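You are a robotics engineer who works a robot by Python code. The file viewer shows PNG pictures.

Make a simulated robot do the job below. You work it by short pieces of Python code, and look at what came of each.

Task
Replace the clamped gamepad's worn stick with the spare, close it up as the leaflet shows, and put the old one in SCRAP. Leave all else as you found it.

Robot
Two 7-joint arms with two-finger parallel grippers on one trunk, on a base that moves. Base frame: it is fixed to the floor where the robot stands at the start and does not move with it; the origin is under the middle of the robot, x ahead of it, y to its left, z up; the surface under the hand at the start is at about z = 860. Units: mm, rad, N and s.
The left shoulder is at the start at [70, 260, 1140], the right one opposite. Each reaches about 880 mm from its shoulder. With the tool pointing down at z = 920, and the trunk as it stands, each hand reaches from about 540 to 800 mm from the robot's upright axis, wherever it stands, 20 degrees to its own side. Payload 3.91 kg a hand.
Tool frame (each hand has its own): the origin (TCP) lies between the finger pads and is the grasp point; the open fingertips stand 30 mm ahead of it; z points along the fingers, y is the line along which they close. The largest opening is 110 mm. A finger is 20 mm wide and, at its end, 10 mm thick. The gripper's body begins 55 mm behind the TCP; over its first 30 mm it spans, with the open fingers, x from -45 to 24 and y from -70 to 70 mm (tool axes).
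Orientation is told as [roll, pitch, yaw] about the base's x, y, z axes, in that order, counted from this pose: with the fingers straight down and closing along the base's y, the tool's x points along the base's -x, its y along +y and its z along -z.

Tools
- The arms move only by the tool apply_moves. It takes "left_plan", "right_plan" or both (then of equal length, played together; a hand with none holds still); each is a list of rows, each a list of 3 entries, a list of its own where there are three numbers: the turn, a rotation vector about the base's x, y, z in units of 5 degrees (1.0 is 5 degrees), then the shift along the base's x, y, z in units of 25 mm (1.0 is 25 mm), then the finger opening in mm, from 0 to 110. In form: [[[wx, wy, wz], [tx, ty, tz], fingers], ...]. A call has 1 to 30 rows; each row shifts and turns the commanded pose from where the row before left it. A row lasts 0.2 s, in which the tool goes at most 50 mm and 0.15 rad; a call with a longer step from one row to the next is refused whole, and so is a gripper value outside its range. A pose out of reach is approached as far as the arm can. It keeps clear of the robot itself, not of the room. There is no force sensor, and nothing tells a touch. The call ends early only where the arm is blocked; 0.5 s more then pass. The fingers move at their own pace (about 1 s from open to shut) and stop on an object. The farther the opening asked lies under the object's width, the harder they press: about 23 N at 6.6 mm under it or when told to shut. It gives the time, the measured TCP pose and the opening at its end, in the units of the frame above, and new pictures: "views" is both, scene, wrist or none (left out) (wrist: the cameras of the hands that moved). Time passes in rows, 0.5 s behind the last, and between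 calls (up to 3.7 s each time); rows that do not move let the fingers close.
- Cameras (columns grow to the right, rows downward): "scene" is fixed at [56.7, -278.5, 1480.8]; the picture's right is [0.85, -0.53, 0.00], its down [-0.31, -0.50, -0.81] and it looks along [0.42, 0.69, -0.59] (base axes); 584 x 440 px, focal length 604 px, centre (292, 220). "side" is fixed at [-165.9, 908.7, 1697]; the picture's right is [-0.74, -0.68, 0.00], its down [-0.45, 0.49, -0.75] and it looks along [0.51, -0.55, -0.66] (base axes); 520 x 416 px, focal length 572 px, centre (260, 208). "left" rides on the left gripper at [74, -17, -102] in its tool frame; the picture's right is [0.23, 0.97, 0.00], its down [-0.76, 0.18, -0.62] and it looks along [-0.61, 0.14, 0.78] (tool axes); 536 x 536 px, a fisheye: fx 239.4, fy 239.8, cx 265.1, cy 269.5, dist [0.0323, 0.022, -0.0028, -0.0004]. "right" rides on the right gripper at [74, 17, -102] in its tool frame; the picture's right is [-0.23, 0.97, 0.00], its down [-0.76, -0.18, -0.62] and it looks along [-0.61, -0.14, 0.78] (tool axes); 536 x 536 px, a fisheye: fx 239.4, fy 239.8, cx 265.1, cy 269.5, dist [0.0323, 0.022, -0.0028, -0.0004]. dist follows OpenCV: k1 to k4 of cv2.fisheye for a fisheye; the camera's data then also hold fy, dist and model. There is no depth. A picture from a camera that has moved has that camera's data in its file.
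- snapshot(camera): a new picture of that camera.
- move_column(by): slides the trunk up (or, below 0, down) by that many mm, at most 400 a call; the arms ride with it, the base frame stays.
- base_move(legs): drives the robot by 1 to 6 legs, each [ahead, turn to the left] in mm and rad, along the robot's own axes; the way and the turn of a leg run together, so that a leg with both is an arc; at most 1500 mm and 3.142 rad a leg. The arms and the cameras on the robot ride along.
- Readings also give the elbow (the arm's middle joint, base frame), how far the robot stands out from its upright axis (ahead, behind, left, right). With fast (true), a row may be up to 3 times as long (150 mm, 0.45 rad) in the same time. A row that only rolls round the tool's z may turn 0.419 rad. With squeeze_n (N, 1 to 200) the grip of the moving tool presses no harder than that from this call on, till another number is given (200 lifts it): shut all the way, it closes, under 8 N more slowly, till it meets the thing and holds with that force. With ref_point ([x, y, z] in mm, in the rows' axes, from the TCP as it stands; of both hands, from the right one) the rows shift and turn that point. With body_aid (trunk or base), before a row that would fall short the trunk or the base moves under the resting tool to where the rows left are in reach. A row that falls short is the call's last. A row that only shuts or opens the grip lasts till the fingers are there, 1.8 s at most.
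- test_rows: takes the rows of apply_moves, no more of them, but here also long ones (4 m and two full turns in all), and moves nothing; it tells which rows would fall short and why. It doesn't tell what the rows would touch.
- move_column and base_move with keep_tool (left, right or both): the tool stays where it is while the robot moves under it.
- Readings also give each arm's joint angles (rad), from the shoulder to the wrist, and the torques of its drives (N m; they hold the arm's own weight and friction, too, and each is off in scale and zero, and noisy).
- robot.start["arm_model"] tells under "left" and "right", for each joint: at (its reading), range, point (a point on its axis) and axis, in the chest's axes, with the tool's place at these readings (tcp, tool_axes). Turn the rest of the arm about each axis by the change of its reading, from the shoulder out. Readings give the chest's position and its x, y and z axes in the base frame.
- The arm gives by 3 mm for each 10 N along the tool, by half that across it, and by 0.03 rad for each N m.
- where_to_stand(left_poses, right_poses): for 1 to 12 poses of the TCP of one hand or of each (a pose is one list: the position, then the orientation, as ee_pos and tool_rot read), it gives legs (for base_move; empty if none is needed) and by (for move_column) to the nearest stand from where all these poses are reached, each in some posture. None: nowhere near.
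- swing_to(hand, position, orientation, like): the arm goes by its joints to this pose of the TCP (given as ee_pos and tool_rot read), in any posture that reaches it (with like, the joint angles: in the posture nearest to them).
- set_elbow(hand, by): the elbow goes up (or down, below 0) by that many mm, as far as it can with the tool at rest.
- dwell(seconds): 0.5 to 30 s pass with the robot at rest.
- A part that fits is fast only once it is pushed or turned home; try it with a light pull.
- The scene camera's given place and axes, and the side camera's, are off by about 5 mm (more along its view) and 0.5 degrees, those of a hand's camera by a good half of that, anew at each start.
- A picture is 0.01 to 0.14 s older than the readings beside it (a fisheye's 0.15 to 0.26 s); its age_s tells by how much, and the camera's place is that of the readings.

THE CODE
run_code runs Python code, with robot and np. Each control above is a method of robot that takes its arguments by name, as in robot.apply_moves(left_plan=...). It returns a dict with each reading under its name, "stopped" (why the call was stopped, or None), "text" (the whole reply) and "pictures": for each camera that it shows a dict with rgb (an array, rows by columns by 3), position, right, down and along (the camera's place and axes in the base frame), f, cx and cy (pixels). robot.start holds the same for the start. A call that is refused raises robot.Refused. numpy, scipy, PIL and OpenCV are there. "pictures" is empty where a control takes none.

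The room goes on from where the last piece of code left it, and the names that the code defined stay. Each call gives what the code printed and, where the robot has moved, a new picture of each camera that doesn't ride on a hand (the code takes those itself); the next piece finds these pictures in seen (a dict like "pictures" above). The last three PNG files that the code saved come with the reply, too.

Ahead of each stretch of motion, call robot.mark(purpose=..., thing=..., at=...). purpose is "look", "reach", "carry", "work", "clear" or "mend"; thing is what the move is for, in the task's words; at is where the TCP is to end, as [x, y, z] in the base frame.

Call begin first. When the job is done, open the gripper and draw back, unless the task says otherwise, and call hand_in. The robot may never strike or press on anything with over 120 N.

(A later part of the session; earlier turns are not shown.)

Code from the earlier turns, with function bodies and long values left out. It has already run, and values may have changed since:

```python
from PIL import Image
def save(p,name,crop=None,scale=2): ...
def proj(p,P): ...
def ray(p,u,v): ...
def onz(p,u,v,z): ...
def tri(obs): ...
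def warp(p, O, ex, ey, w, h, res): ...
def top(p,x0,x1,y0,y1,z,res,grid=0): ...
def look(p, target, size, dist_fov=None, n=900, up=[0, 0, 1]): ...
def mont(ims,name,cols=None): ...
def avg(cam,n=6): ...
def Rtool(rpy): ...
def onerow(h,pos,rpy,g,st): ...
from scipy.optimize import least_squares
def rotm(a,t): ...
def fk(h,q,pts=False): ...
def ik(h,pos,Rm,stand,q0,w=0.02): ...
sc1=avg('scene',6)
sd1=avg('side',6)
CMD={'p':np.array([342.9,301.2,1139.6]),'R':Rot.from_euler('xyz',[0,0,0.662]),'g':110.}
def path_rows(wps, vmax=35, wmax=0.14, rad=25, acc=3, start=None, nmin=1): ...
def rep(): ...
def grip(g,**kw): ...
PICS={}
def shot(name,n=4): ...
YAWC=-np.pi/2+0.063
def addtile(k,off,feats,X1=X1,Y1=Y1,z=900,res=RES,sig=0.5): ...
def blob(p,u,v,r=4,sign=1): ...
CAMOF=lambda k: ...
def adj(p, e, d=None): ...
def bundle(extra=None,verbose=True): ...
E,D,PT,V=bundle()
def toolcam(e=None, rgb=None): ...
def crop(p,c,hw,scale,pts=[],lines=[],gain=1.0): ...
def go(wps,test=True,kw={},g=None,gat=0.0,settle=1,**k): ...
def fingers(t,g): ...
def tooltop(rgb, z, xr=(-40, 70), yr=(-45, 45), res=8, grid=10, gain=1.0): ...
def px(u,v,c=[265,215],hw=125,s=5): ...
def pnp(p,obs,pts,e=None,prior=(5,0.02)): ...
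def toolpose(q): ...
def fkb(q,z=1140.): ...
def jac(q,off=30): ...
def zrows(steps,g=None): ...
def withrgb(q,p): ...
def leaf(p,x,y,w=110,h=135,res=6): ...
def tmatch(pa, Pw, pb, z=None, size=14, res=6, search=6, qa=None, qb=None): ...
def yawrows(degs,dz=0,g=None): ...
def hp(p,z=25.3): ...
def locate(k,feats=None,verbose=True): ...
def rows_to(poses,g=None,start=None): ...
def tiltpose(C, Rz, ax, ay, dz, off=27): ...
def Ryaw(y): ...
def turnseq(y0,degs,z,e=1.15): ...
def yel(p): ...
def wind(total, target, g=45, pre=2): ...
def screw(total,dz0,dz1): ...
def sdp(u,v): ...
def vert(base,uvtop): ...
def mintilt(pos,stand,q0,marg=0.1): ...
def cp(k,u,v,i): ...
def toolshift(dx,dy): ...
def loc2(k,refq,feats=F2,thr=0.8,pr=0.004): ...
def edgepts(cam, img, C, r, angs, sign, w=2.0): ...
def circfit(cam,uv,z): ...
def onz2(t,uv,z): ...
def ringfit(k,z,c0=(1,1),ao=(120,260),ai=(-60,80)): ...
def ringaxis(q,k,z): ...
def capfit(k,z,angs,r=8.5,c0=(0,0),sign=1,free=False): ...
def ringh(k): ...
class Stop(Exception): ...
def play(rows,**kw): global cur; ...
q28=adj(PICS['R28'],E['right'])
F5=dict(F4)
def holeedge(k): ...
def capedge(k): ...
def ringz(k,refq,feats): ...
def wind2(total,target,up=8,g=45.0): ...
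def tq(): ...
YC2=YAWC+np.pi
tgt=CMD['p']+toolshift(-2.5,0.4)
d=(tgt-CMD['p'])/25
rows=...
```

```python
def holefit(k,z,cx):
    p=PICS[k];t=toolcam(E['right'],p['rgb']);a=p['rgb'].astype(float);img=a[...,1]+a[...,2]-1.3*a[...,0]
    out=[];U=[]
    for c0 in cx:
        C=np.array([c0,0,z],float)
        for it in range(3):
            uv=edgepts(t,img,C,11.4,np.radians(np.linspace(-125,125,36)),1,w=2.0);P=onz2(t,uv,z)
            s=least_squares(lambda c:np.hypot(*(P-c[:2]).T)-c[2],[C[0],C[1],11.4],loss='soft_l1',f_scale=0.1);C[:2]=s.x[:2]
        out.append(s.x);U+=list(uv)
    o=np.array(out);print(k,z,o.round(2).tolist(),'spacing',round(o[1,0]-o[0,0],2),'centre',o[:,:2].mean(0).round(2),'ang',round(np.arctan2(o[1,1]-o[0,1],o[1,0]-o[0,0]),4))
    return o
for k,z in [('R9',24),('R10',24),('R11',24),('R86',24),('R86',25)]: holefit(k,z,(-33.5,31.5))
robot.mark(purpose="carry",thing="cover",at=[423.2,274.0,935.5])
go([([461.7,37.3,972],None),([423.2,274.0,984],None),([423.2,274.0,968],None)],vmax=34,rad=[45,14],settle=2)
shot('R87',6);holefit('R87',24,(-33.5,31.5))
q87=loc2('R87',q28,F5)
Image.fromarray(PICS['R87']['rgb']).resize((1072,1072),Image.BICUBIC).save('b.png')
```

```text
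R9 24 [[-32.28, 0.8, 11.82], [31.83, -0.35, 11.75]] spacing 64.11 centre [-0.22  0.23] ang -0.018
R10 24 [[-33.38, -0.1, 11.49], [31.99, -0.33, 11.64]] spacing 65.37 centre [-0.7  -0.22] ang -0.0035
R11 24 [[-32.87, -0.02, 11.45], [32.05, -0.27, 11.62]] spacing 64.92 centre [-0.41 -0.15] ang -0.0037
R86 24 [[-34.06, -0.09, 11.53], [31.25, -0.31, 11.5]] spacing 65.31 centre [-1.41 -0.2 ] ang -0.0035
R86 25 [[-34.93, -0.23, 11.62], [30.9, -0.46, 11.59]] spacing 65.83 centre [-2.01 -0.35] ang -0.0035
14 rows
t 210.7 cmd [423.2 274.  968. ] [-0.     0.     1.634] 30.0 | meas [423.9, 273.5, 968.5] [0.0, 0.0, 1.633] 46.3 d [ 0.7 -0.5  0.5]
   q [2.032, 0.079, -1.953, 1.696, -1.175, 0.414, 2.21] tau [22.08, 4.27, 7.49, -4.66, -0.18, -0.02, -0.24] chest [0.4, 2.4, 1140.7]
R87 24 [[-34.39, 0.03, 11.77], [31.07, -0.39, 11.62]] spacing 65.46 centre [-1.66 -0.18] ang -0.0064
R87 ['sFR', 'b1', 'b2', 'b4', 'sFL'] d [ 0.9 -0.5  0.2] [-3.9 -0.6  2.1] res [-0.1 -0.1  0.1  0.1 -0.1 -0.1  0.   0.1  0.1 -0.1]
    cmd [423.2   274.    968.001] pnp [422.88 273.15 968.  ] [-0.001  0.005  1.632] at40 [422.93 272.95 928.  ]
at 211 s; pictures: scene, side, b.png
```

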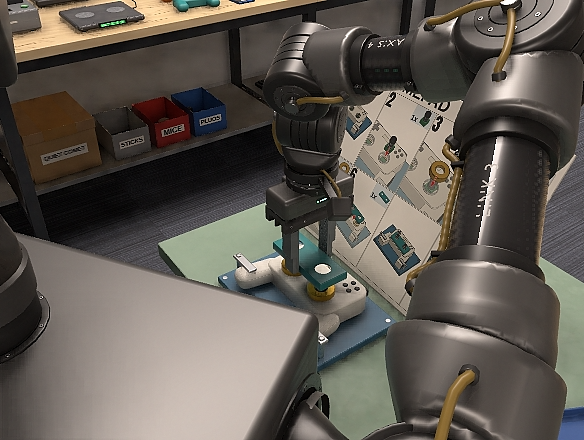

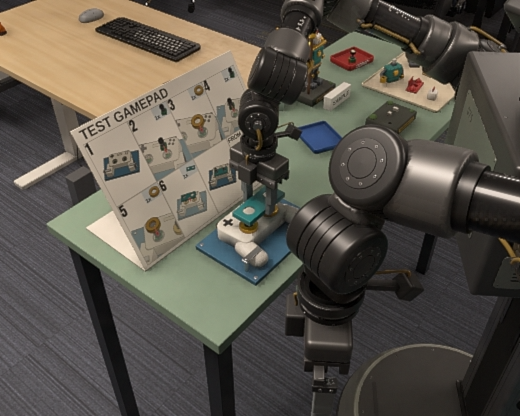

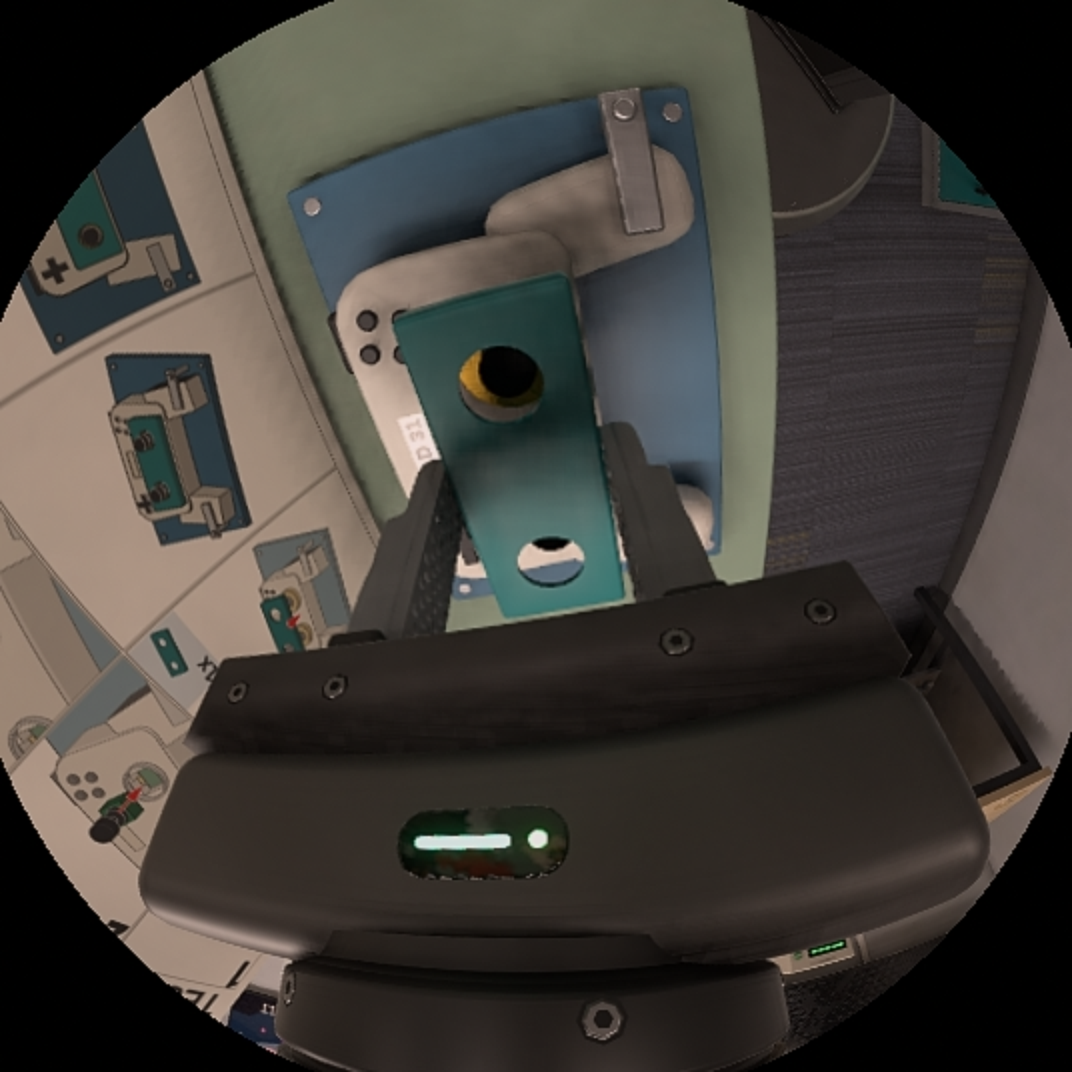

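```python
ims=[capfit('R87',41,np.linspace(130,290,30),r=8.7,c0=(31,0)),capfit('R87',41,np.linspace(150,215,20),r=8.7,c0=(-33.5,0))]
ims+=[capfit('R8',7.8,np.linspace(0,360,40),r=8.7,c0=(32,0)),capfit('R8',7.8,np.linspace(100,260,20),r=8.7,c0=(-33,0))]
mont(ims,'a.png',4)
Image.fromarray(tooltop(PICS['R87']['rgb'],41,(-60,60),(-32,32),res=8,gain=1.6)).save('b.png')
```

```text
R87 41 [29.63  0.15] 0.1
R87 41 [-34.18   0.17] 0.24
R8 7.8 [32.72  0.03] 0.68
R8 7.8 [-31.16   0.09] 0.43
at 211 s; pictures: a.png, b.png
```

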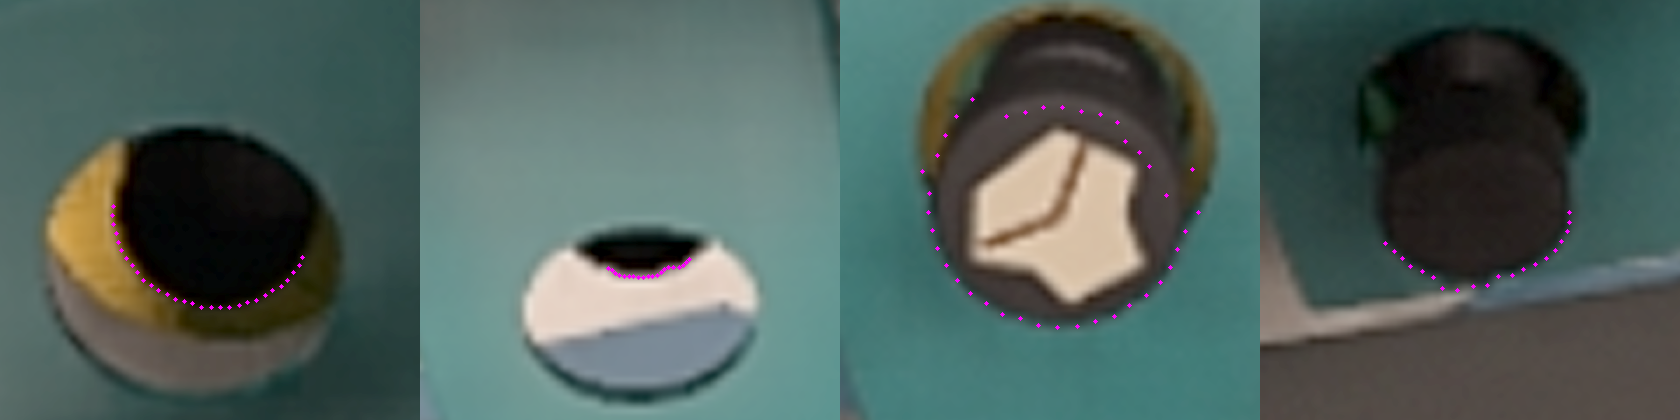

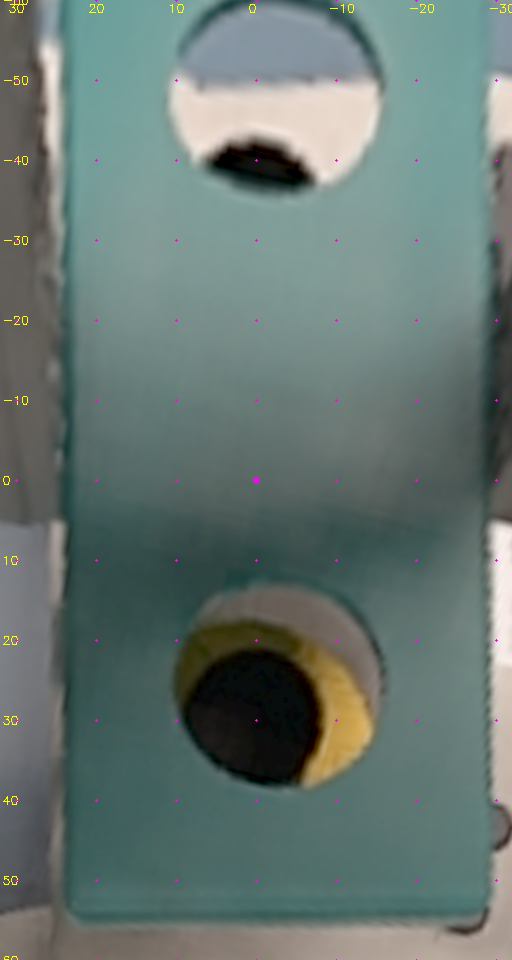

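```python
robot.mark(purpose="carry",thing="cover",at=[422.9,275.0,934.5])
rows=[[[0,0,0],[-0.2/25,0.7/25,-2.5/25],30.0],[[0,0,0],[-0.1/25,0.3/25,-5.5/25],30.0]]+zrows([-6,-4.5,-2.5,0,0])
play(rows)
shot('R88',6);holefit('R88',24,(-33.5,31.5));q88=loc2('R88',q28,F5);z_=toolpose(q88)[0][2]-927
ims=[capfit('R88',z_,np.linspace(120,270,30),r=8.7,c0=(31,0)),capfit('R88',z_,np.linspace(120,240,20),r=8.7,c0=(-33,0))]
mont([tooltop(PICS['R88']['rgb'],23,(-65,65),(-32,32),res=8,gain=1.6),np.vstack(ims)],'a.png',2)
```

```text
t 212.2 cmd [422.9 275.  947. ] [-0.     0.     1.634] 30.0 | meas [423.6, 275.7, 946.5] [-0.001, 0.0, 1.634] 46.3 d [ 0.7  0.7 -0.5]
   q [1.991, 0.073, -1.965, 1.695, -1.162, 0.372, 2.213] tau [23.32, 4.17, 7.96, -3.5, -0.25, 0.06, -0.16] chest [0.5, 2.2, 1140.7]
R88 24 [[-34.2, -0.13, 11.58], [31.1, -0.32, 11.59]] spacing 65.3 centre [-1.55 -0.22] ang -0.0028
R88 ['sFR', 'b1', 'b2', 'b3', 'b4'] d [-0.5 -0.3  0.9] [-0.7  0.  -0.6] res [-0.  -0.1  0.1 -0.   0.  -0.  -0.1 -0.1  0.1  0.1]
    cmd [422.9   275.    947.001] pnp [422.96 274.52 947.5 ] [-0.001  0.004  1.632] at40 [423.03 274.37 907.5 ]
R88 20.502605361247106 [29.57 -1.05] 0.5
R88 20.502605361247106 [-34.15   0.03] 0.33
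at 212 s; pictures: scene, side, a.png
```

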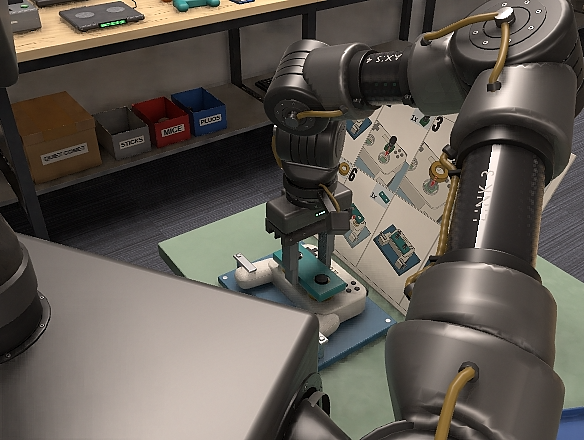

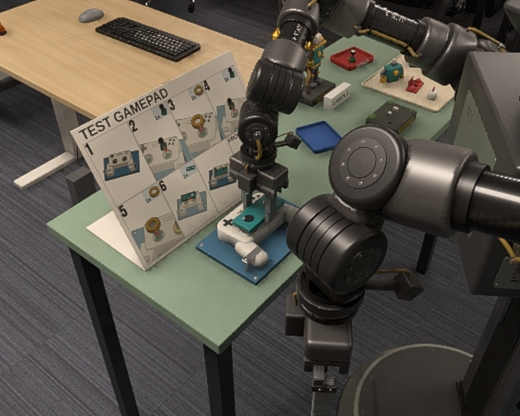

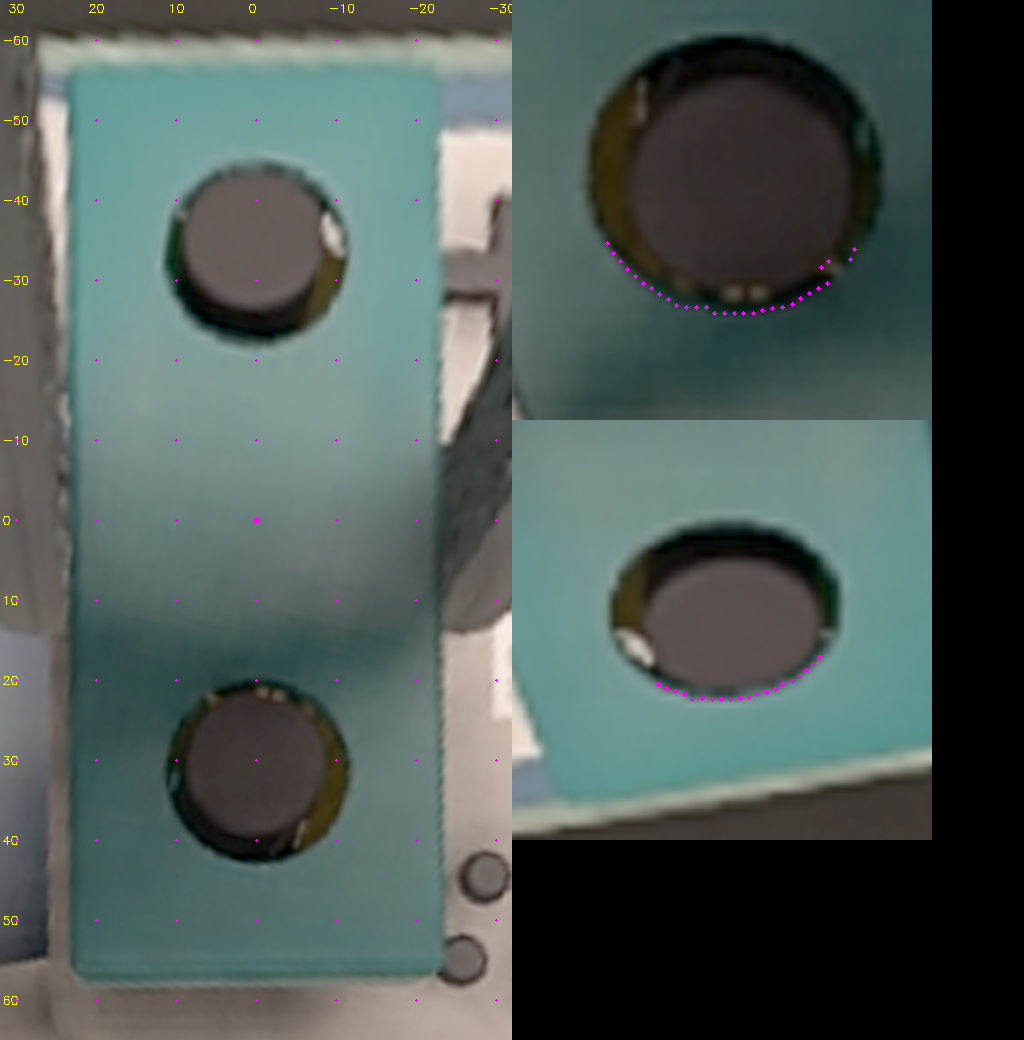

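```python
robot.mark(purpose="carry",thing="cover",at=[422.25,274.95,935.5])
rows=[[[0,0,0],[-0.65/25,-0.05/25,-1.5/25],30.0]]+zrows([-3,-3.5,-2.5,-1.0,0])
play(rows)
shot('R89',4);q89=loc2('R89',q28,F5)
z89=toolpose(q89)[0][2]
if z89<937.3:
    robot.mark(purpose="work",thing="cover",at=[422.25,274.95,930.0])
    play(zrows([-2,-2,-1.5,0,0]))
    shot('R90',6);q90=loc2('R90',q28,F5);holefit('R90',24,(-33.5,31.5))
    mont([tooltop(PICS['R8']['rgb'],23,(-65,65),(-32,32),res=8,gain=1.6),tooltop(PICS['R89']['rgb'],23,(-65,65),(-32,32),res=8,gain=1.6),tooltop(PICS['R90']['rgb'],23,(-65,65),(-32,32),res=8,gain=1.6)],'a.png',3)
    sc90=avg('scene',8);sd90=avg('side',8)
    mont([crop(sc1,[305,278],45,8),crop(sc90,[305,278],45,8),crop(sd1,[255,218],45,8),crop(sd90,[255,218],45,8)],'b.png',2)
```

```text
t 213.8 cmd [422.3 274.9 935.5] [-0.     0.     1.634] 30.0 | meas [423.8, 276.9, 933.9] [-0.003, -0.002, 1.634] 46.3 d [ 1.5  2.  -1.6]
   q [1.969, 0.072, -1.97, 1.698, -1.154, 0.344, 2.217] tau [22.47, 3.32, 7.45, -3.38, -0.34, 0.72, -0.24] chest [0.7, 2.5, 1140.7]
R89 ['sFR', 'b1', 'b2', 'b3', 'b4'] d [ 0.6 -0.  -0.4] [-1.2 -0.5  0.6] res [-0.1 -0.   0.1 -0.1  0.  -0.   0.  -0.  -0.1  0.2]
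    cmd [422.25  274.95  935.501] pnp [422.45 274.99 935.57] [-0.004  0.002  1.632] at40 [422.61 274.92 895.57]
t 214.8 cmd [422.3 274.9 930. ] [-0.     0.     1.634] 30.0 | meas [423.7, 276.9, 933.9] [-0.004, -0.003, 1.633] 46.3 d [1.4 2.  3.9]
   q [1.967, 0.07, -1.97, 1.693, -1.155, 0.344, 2.213] tau [15.23, 1.42, 4.95, -1.58, -0.08, 0.67, -0.16] chest [0.6, 0.0, 1140.3]
R90 ['sFR', 'b1', 'b2', 'b3', 'b4'] d [ 0.6  0.  -0.4] [-1.2 -0.5  0.5] res [-0.1 -0.   0.1 -0.1  0.1 -0.   0.  -0.1 -0.1  0.2]
    cmd [422.25  274.95  930.001] pnp [422.44 275.01 935.49] [-0.005  0.002  1.632] at40 [422.63 274.96 895.49]
R90 24 [[-34.43, -0.13, 11.81], [31.11, -0.46, 11.74]] spacing 65.54 centre [-1.66 -0.29] ang -0.005
at 215 s; pictures: scene, side, a.png, b.png
```

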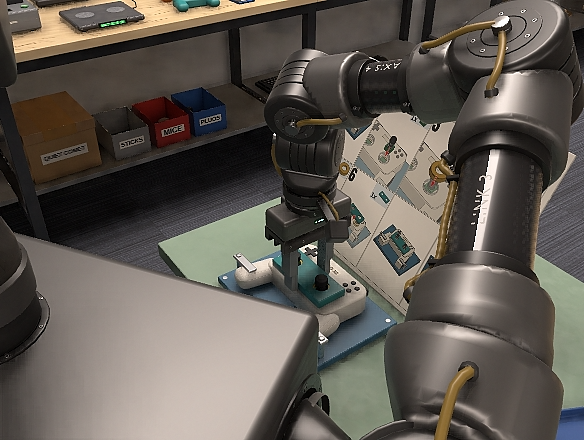

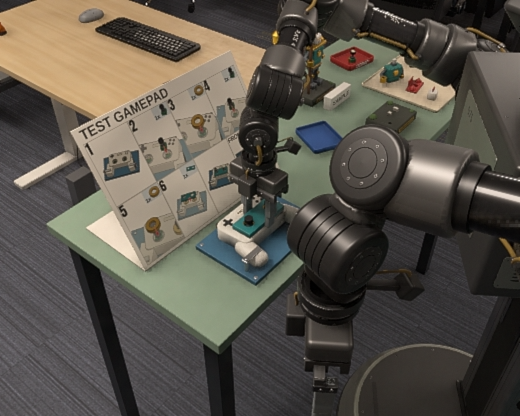

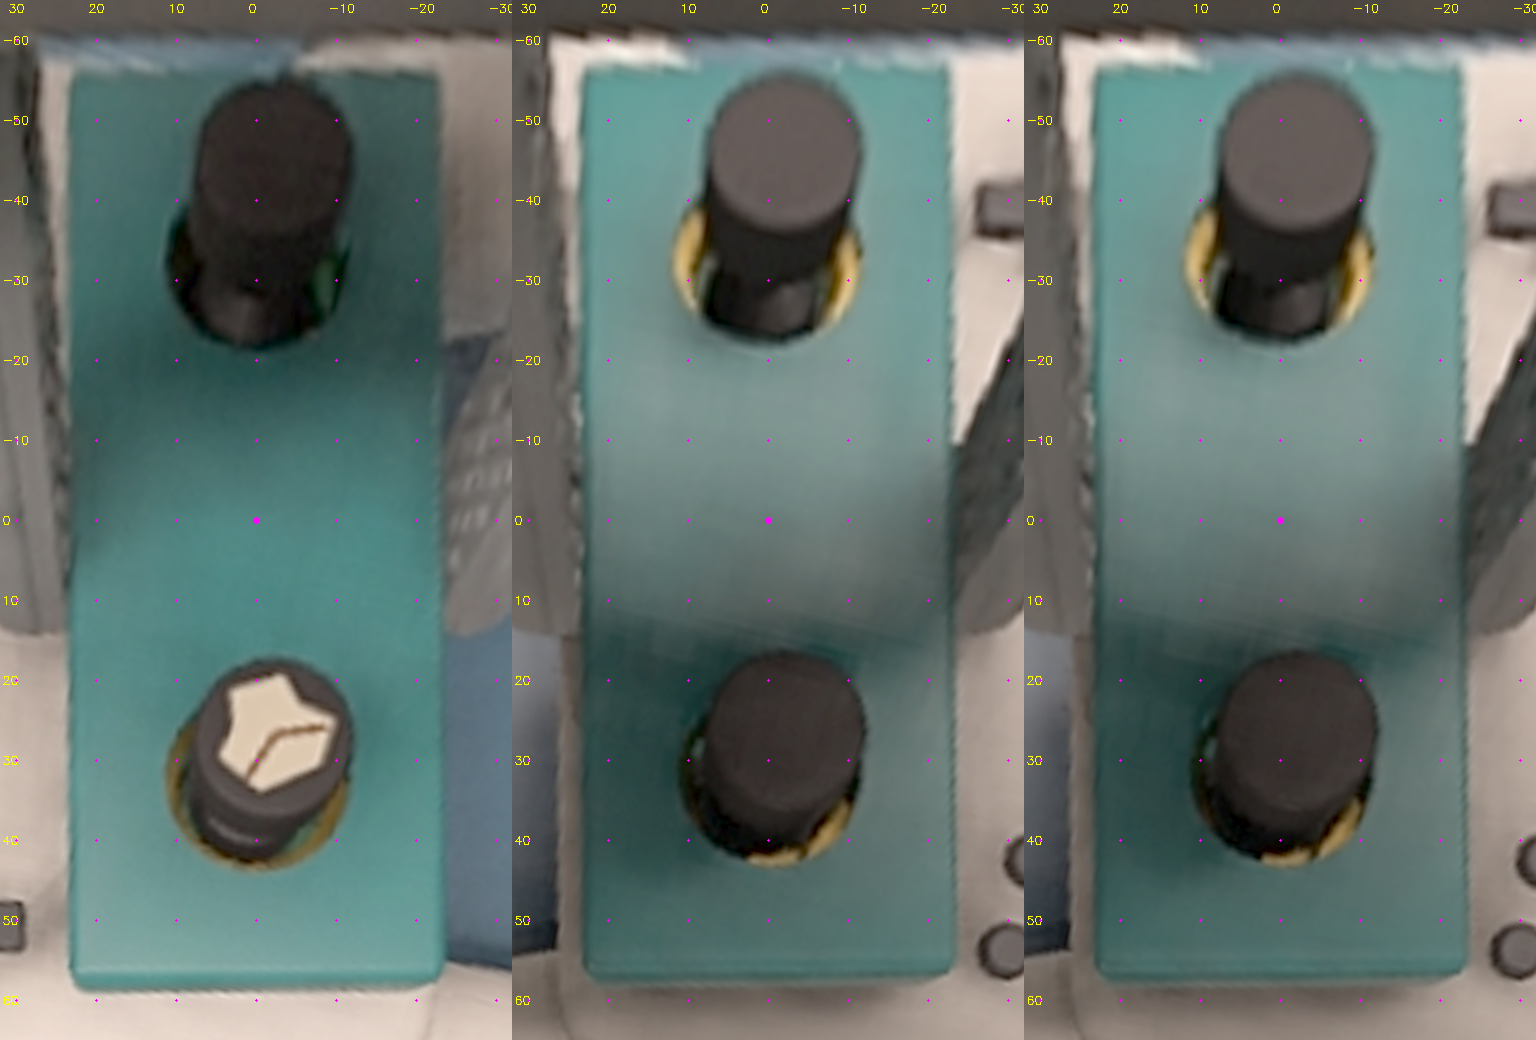

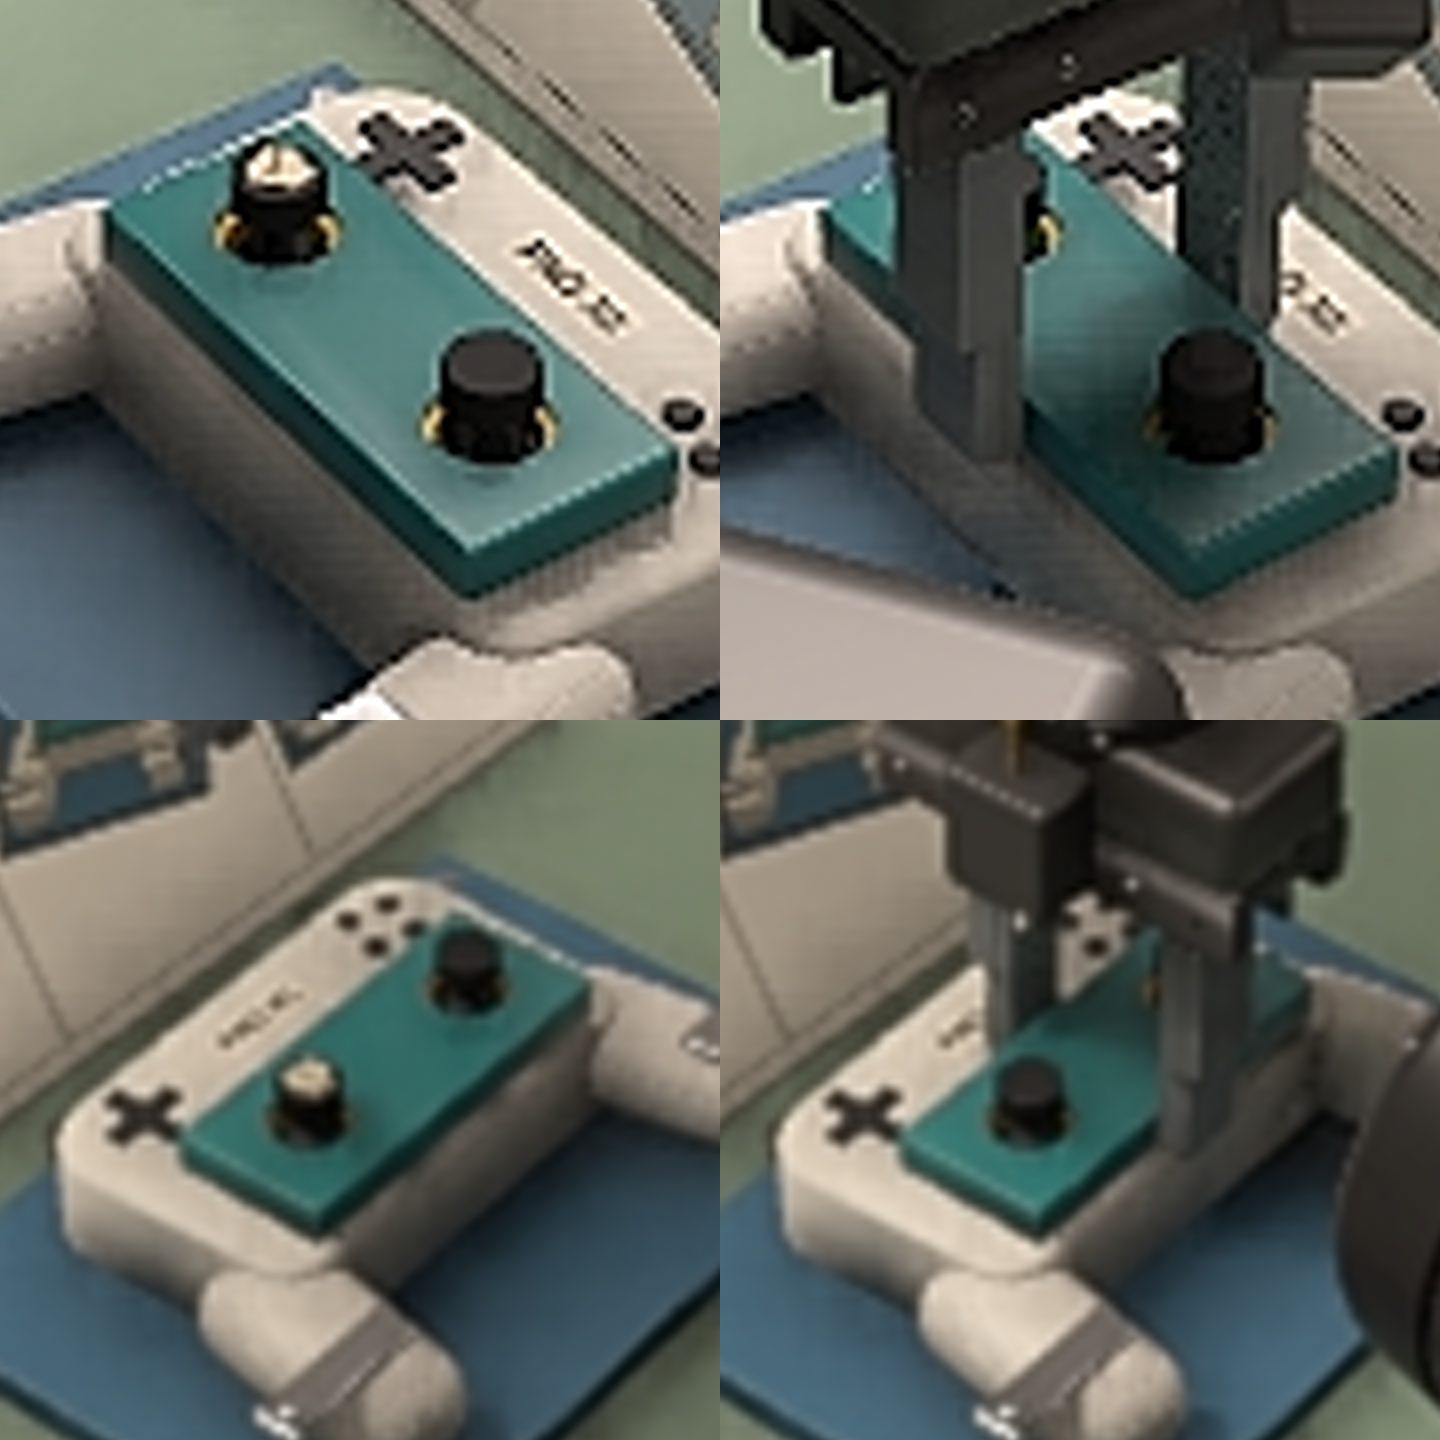

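```python
robot.mark(purpose="work",thing="cover",at=[422.25,274.95,937.7])
play(zrows([2.5,2.7,1.7,0.8,0,0]))
shot('R91',6);q91=loc2('R91',q28,F5);holefit('R91',24,(-33.5,31.5))
a=PICS['R90']['rgb'].astype(float);b=PICS['R91']['rgb'].astype(float)
Image.fromarray(np.clip(128+(b-a)*4,0,255).astype(np.uint8)).resize((1072,1072)).save('a.png')
```

```text
t 216.1 cmd [422.3 274.9 937.7] [-0.     0.     1.634] 30.0 | meas [423.8, 277.0, 933.9] [-0.003, -0.002, 1.633] 46.3 d [ 1.5  2.1 -3.8]
   q [1.979, 0.068, -1.988, 1.702, -1.134, 0.351, 2.224] tau [25.47, 3.92, 8.72, -3.52, -0.39, 0.5, -0.14] chest [0.6, 0.7, 1140.3]
R91 ['sFR', 'b1', 'b2', 'b3', 'b4'] d [ 0.6 -0.  -0.4] [-1.2 -0.6  0.8] res [-0.1 -0.   0.1 -0.1  0.  -0.   0.  -0.  -0.1  0.1]
    cmd [422.25  274.95  937.701] pnp [422.48 275.03 935.49] [-0.004  0.003  1.632] at40 [422.63 274.94 895.49]
R91 24 [[-34.43, -0.03, 11.81], [31.2, -0.47, 11.68]] spacing 65.63 centre [-1.62 -0.25] ang -0.0067
at 216 s; pictures: scene, side, a.png
```

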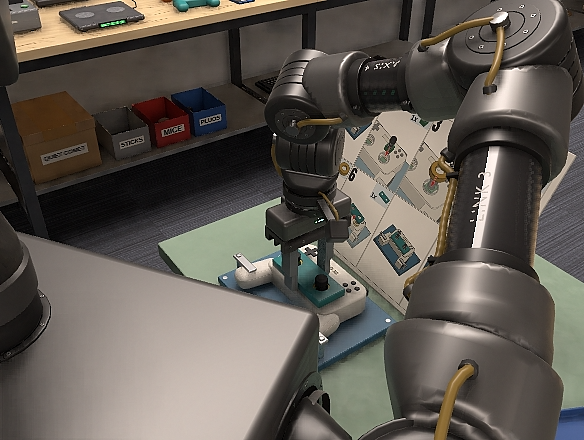

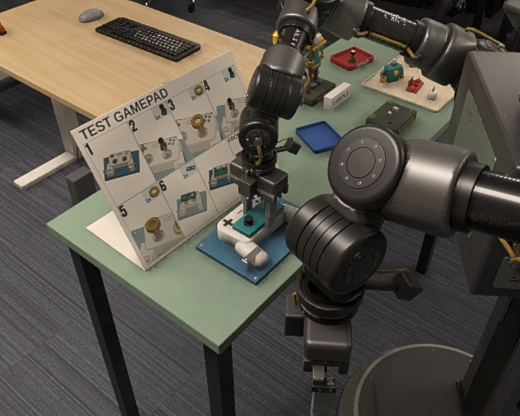

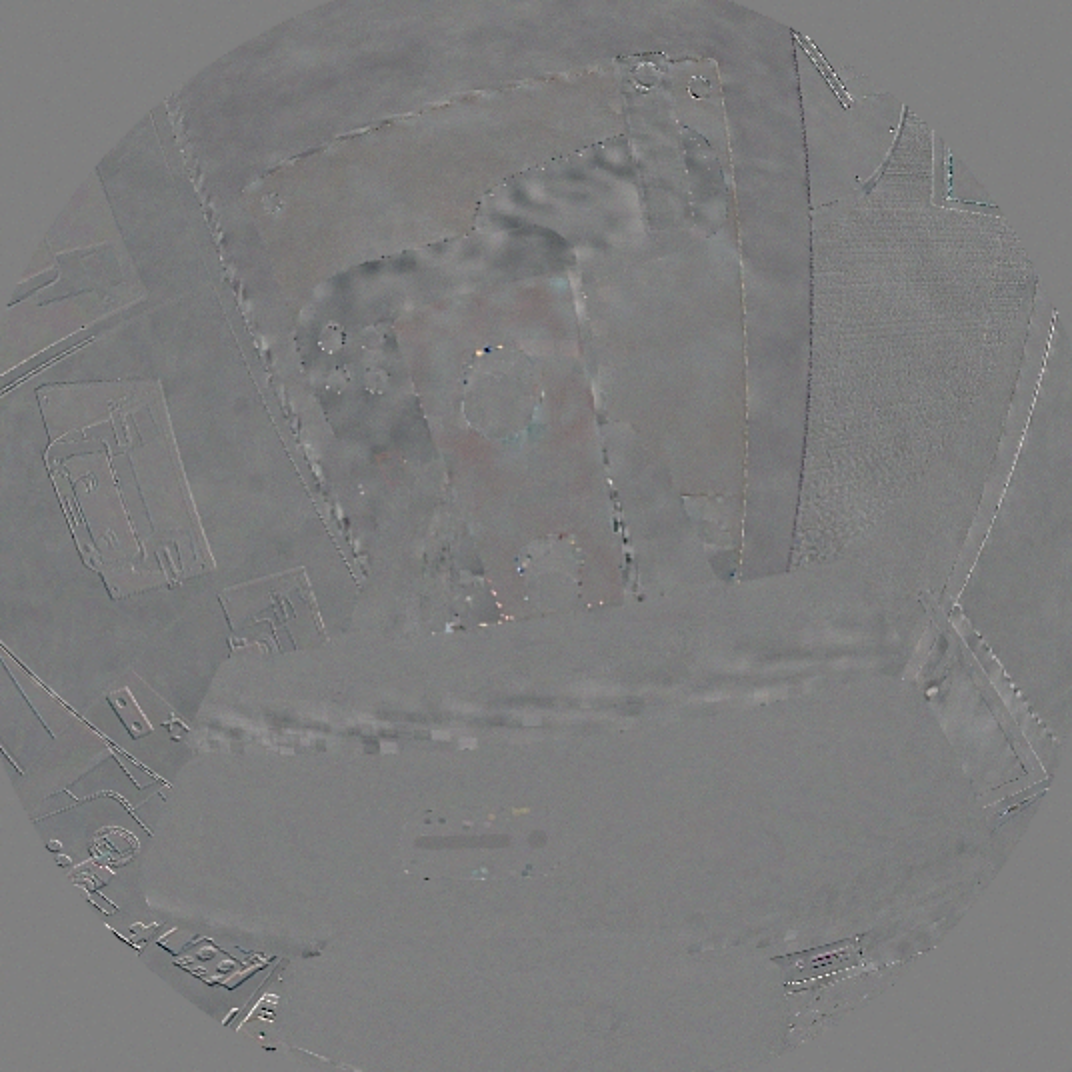

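```python
robot.mark(purpose="clear",thing="cover",at=[405,215,1060])
play([[[0,0,0],[0,0,-1.6/25],30.0],[[0,0,0],[0,0,0],62.0]])
go([([422.25,274.95,1010],None),([405,215,1060],None)],vmax=30,rad=30,settle=2)
shot('R92',6)
sc92=avg('scene',8);sd92=avg('side',8)
Image.fromarray(PICS['R92']['rgb']).resize((1072,1072),Image.BICUBIC).save('a.png')
mont([crop(sc1,[305,278],45,8),crop(sc92,[305,278],45,8),crop(sd1,[255,218],45,8),crop(sd92,[255,218],45,8)],'b.png',2)
mont([crop(sd1,[345,105],100,4),crop(sd92,[345,105],100,4)],'c.png',2)
```

```text
t 216.8 cmd [422.3 274.9 936.1] [-0.     0.     1.634] 62.0 | meas [423.6, 274.7, 935.4] [-0.003, -0.002, 1.633] 62.3 d [ 1.3 -0.2 -0.7]
   q [1.977, 0.068, -1.986, 1.703, -1.134, 0.351, 2.225] tau [22.79, 3.94, 8.12, -4.1, -0.25, 0.1, -0.23] chest [0.4, 0.5, 1141.2]
9 rows
t 218.8 cmd [ 405.  215. 1060.] [-0.     0.     1.634] 62.0 | meas [404.9, 213.7, 1059.3] [-0.003, -0.002, 1.633] 62.3 d [-0.1 -1.3 -0.7]
   q [2.244, 0.211, -1.859, 1.916, -1.208, 0.567, 2.313] tau [19.73, 3.57, 7.05, -4.04, -0.06, 0.01, -0.14] chest [0.8, 0.5, 1140.2]
at 219 s; pictures: scene, side, a.png, b.png, c.png
```

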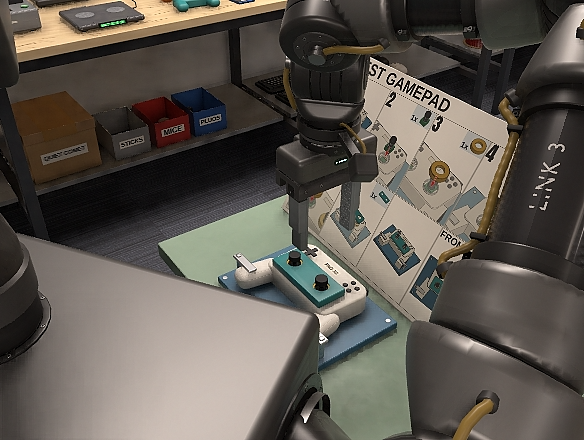

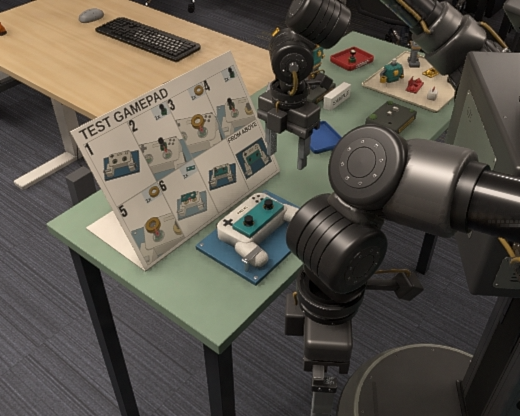

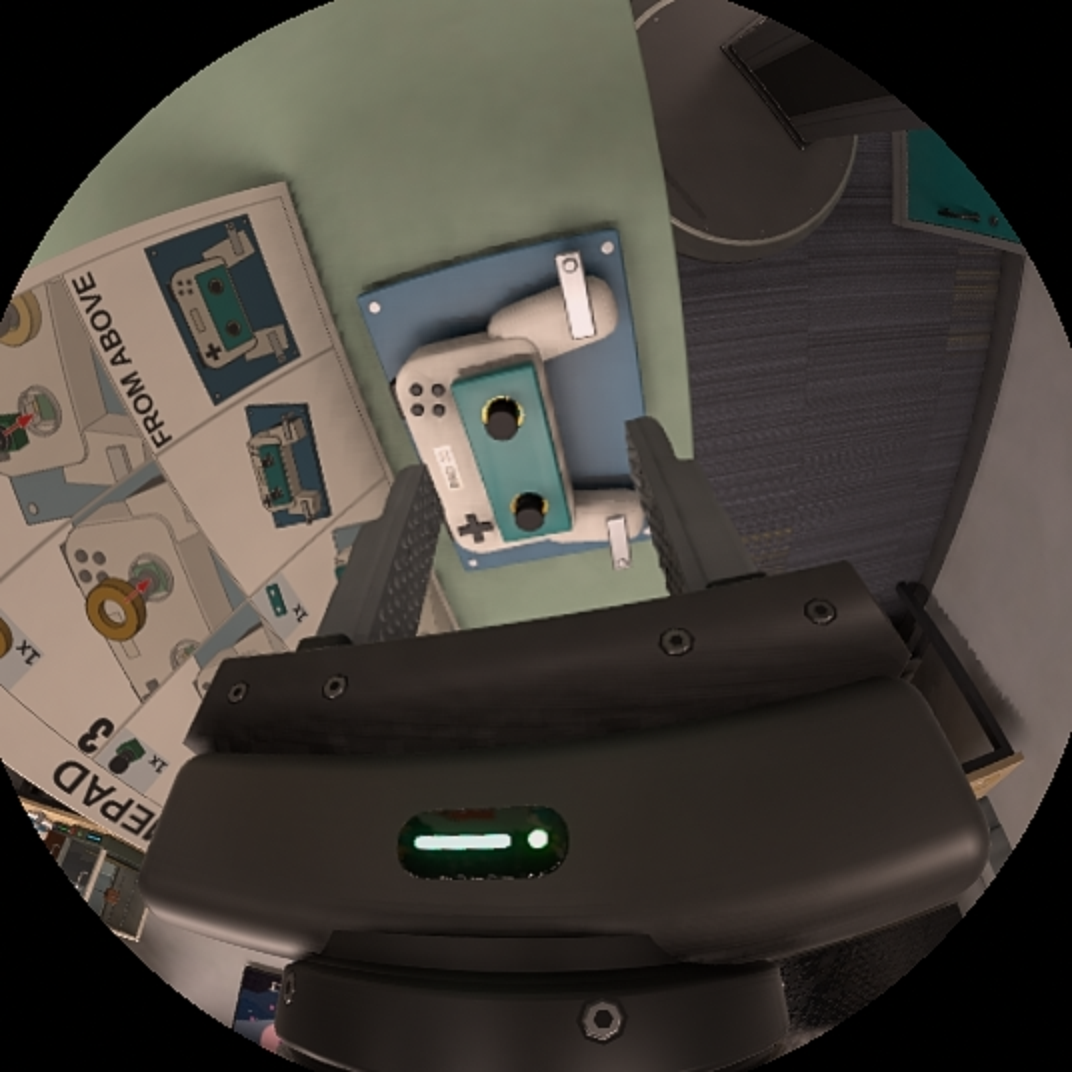

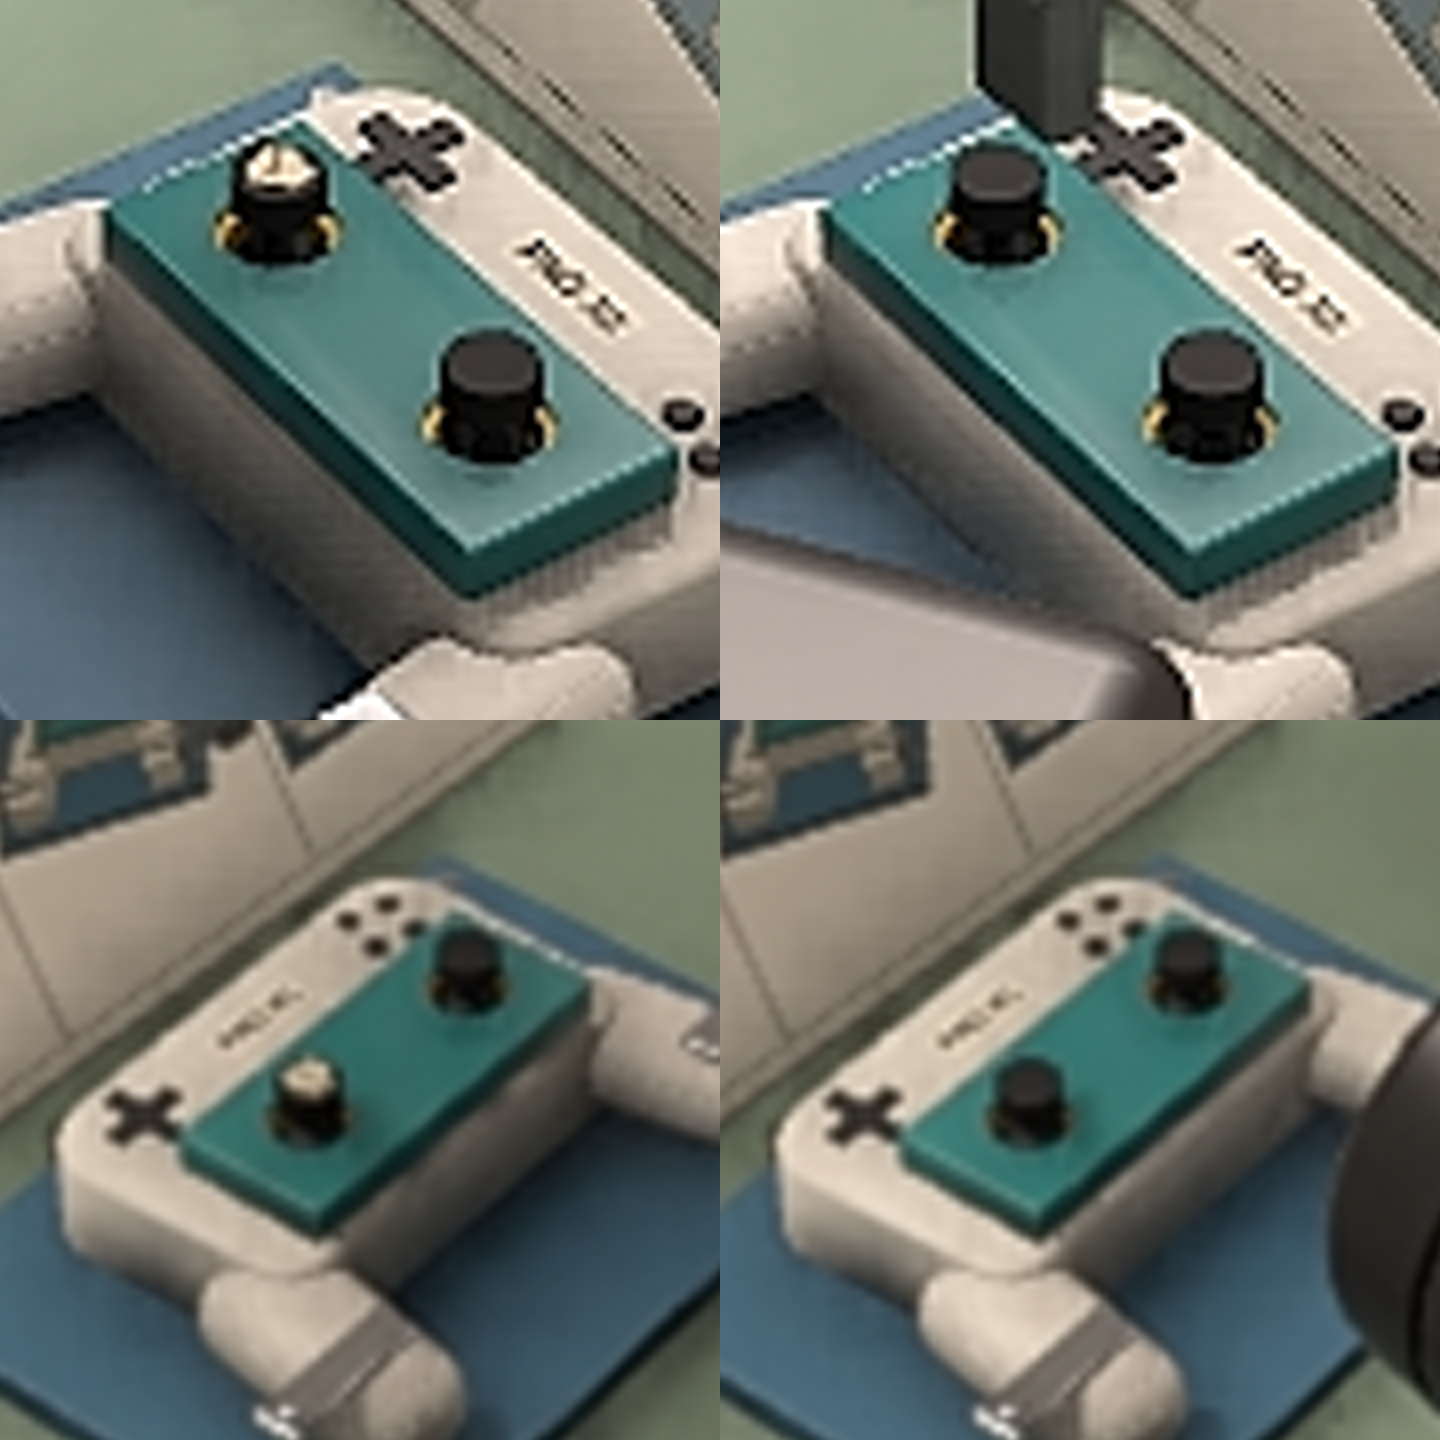

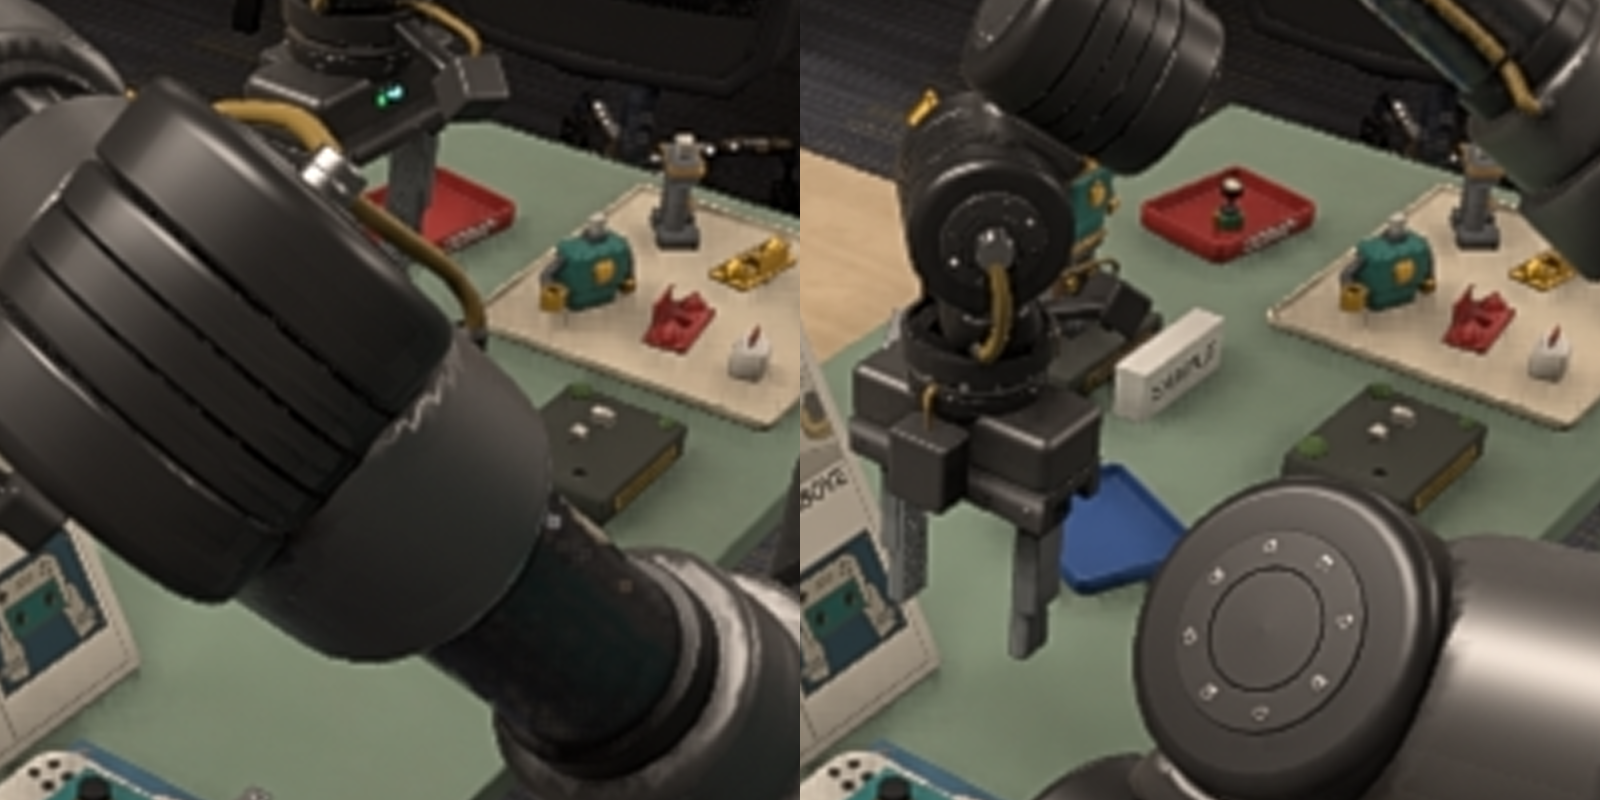

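Request:
hand_in()

```text
Handed in.
```

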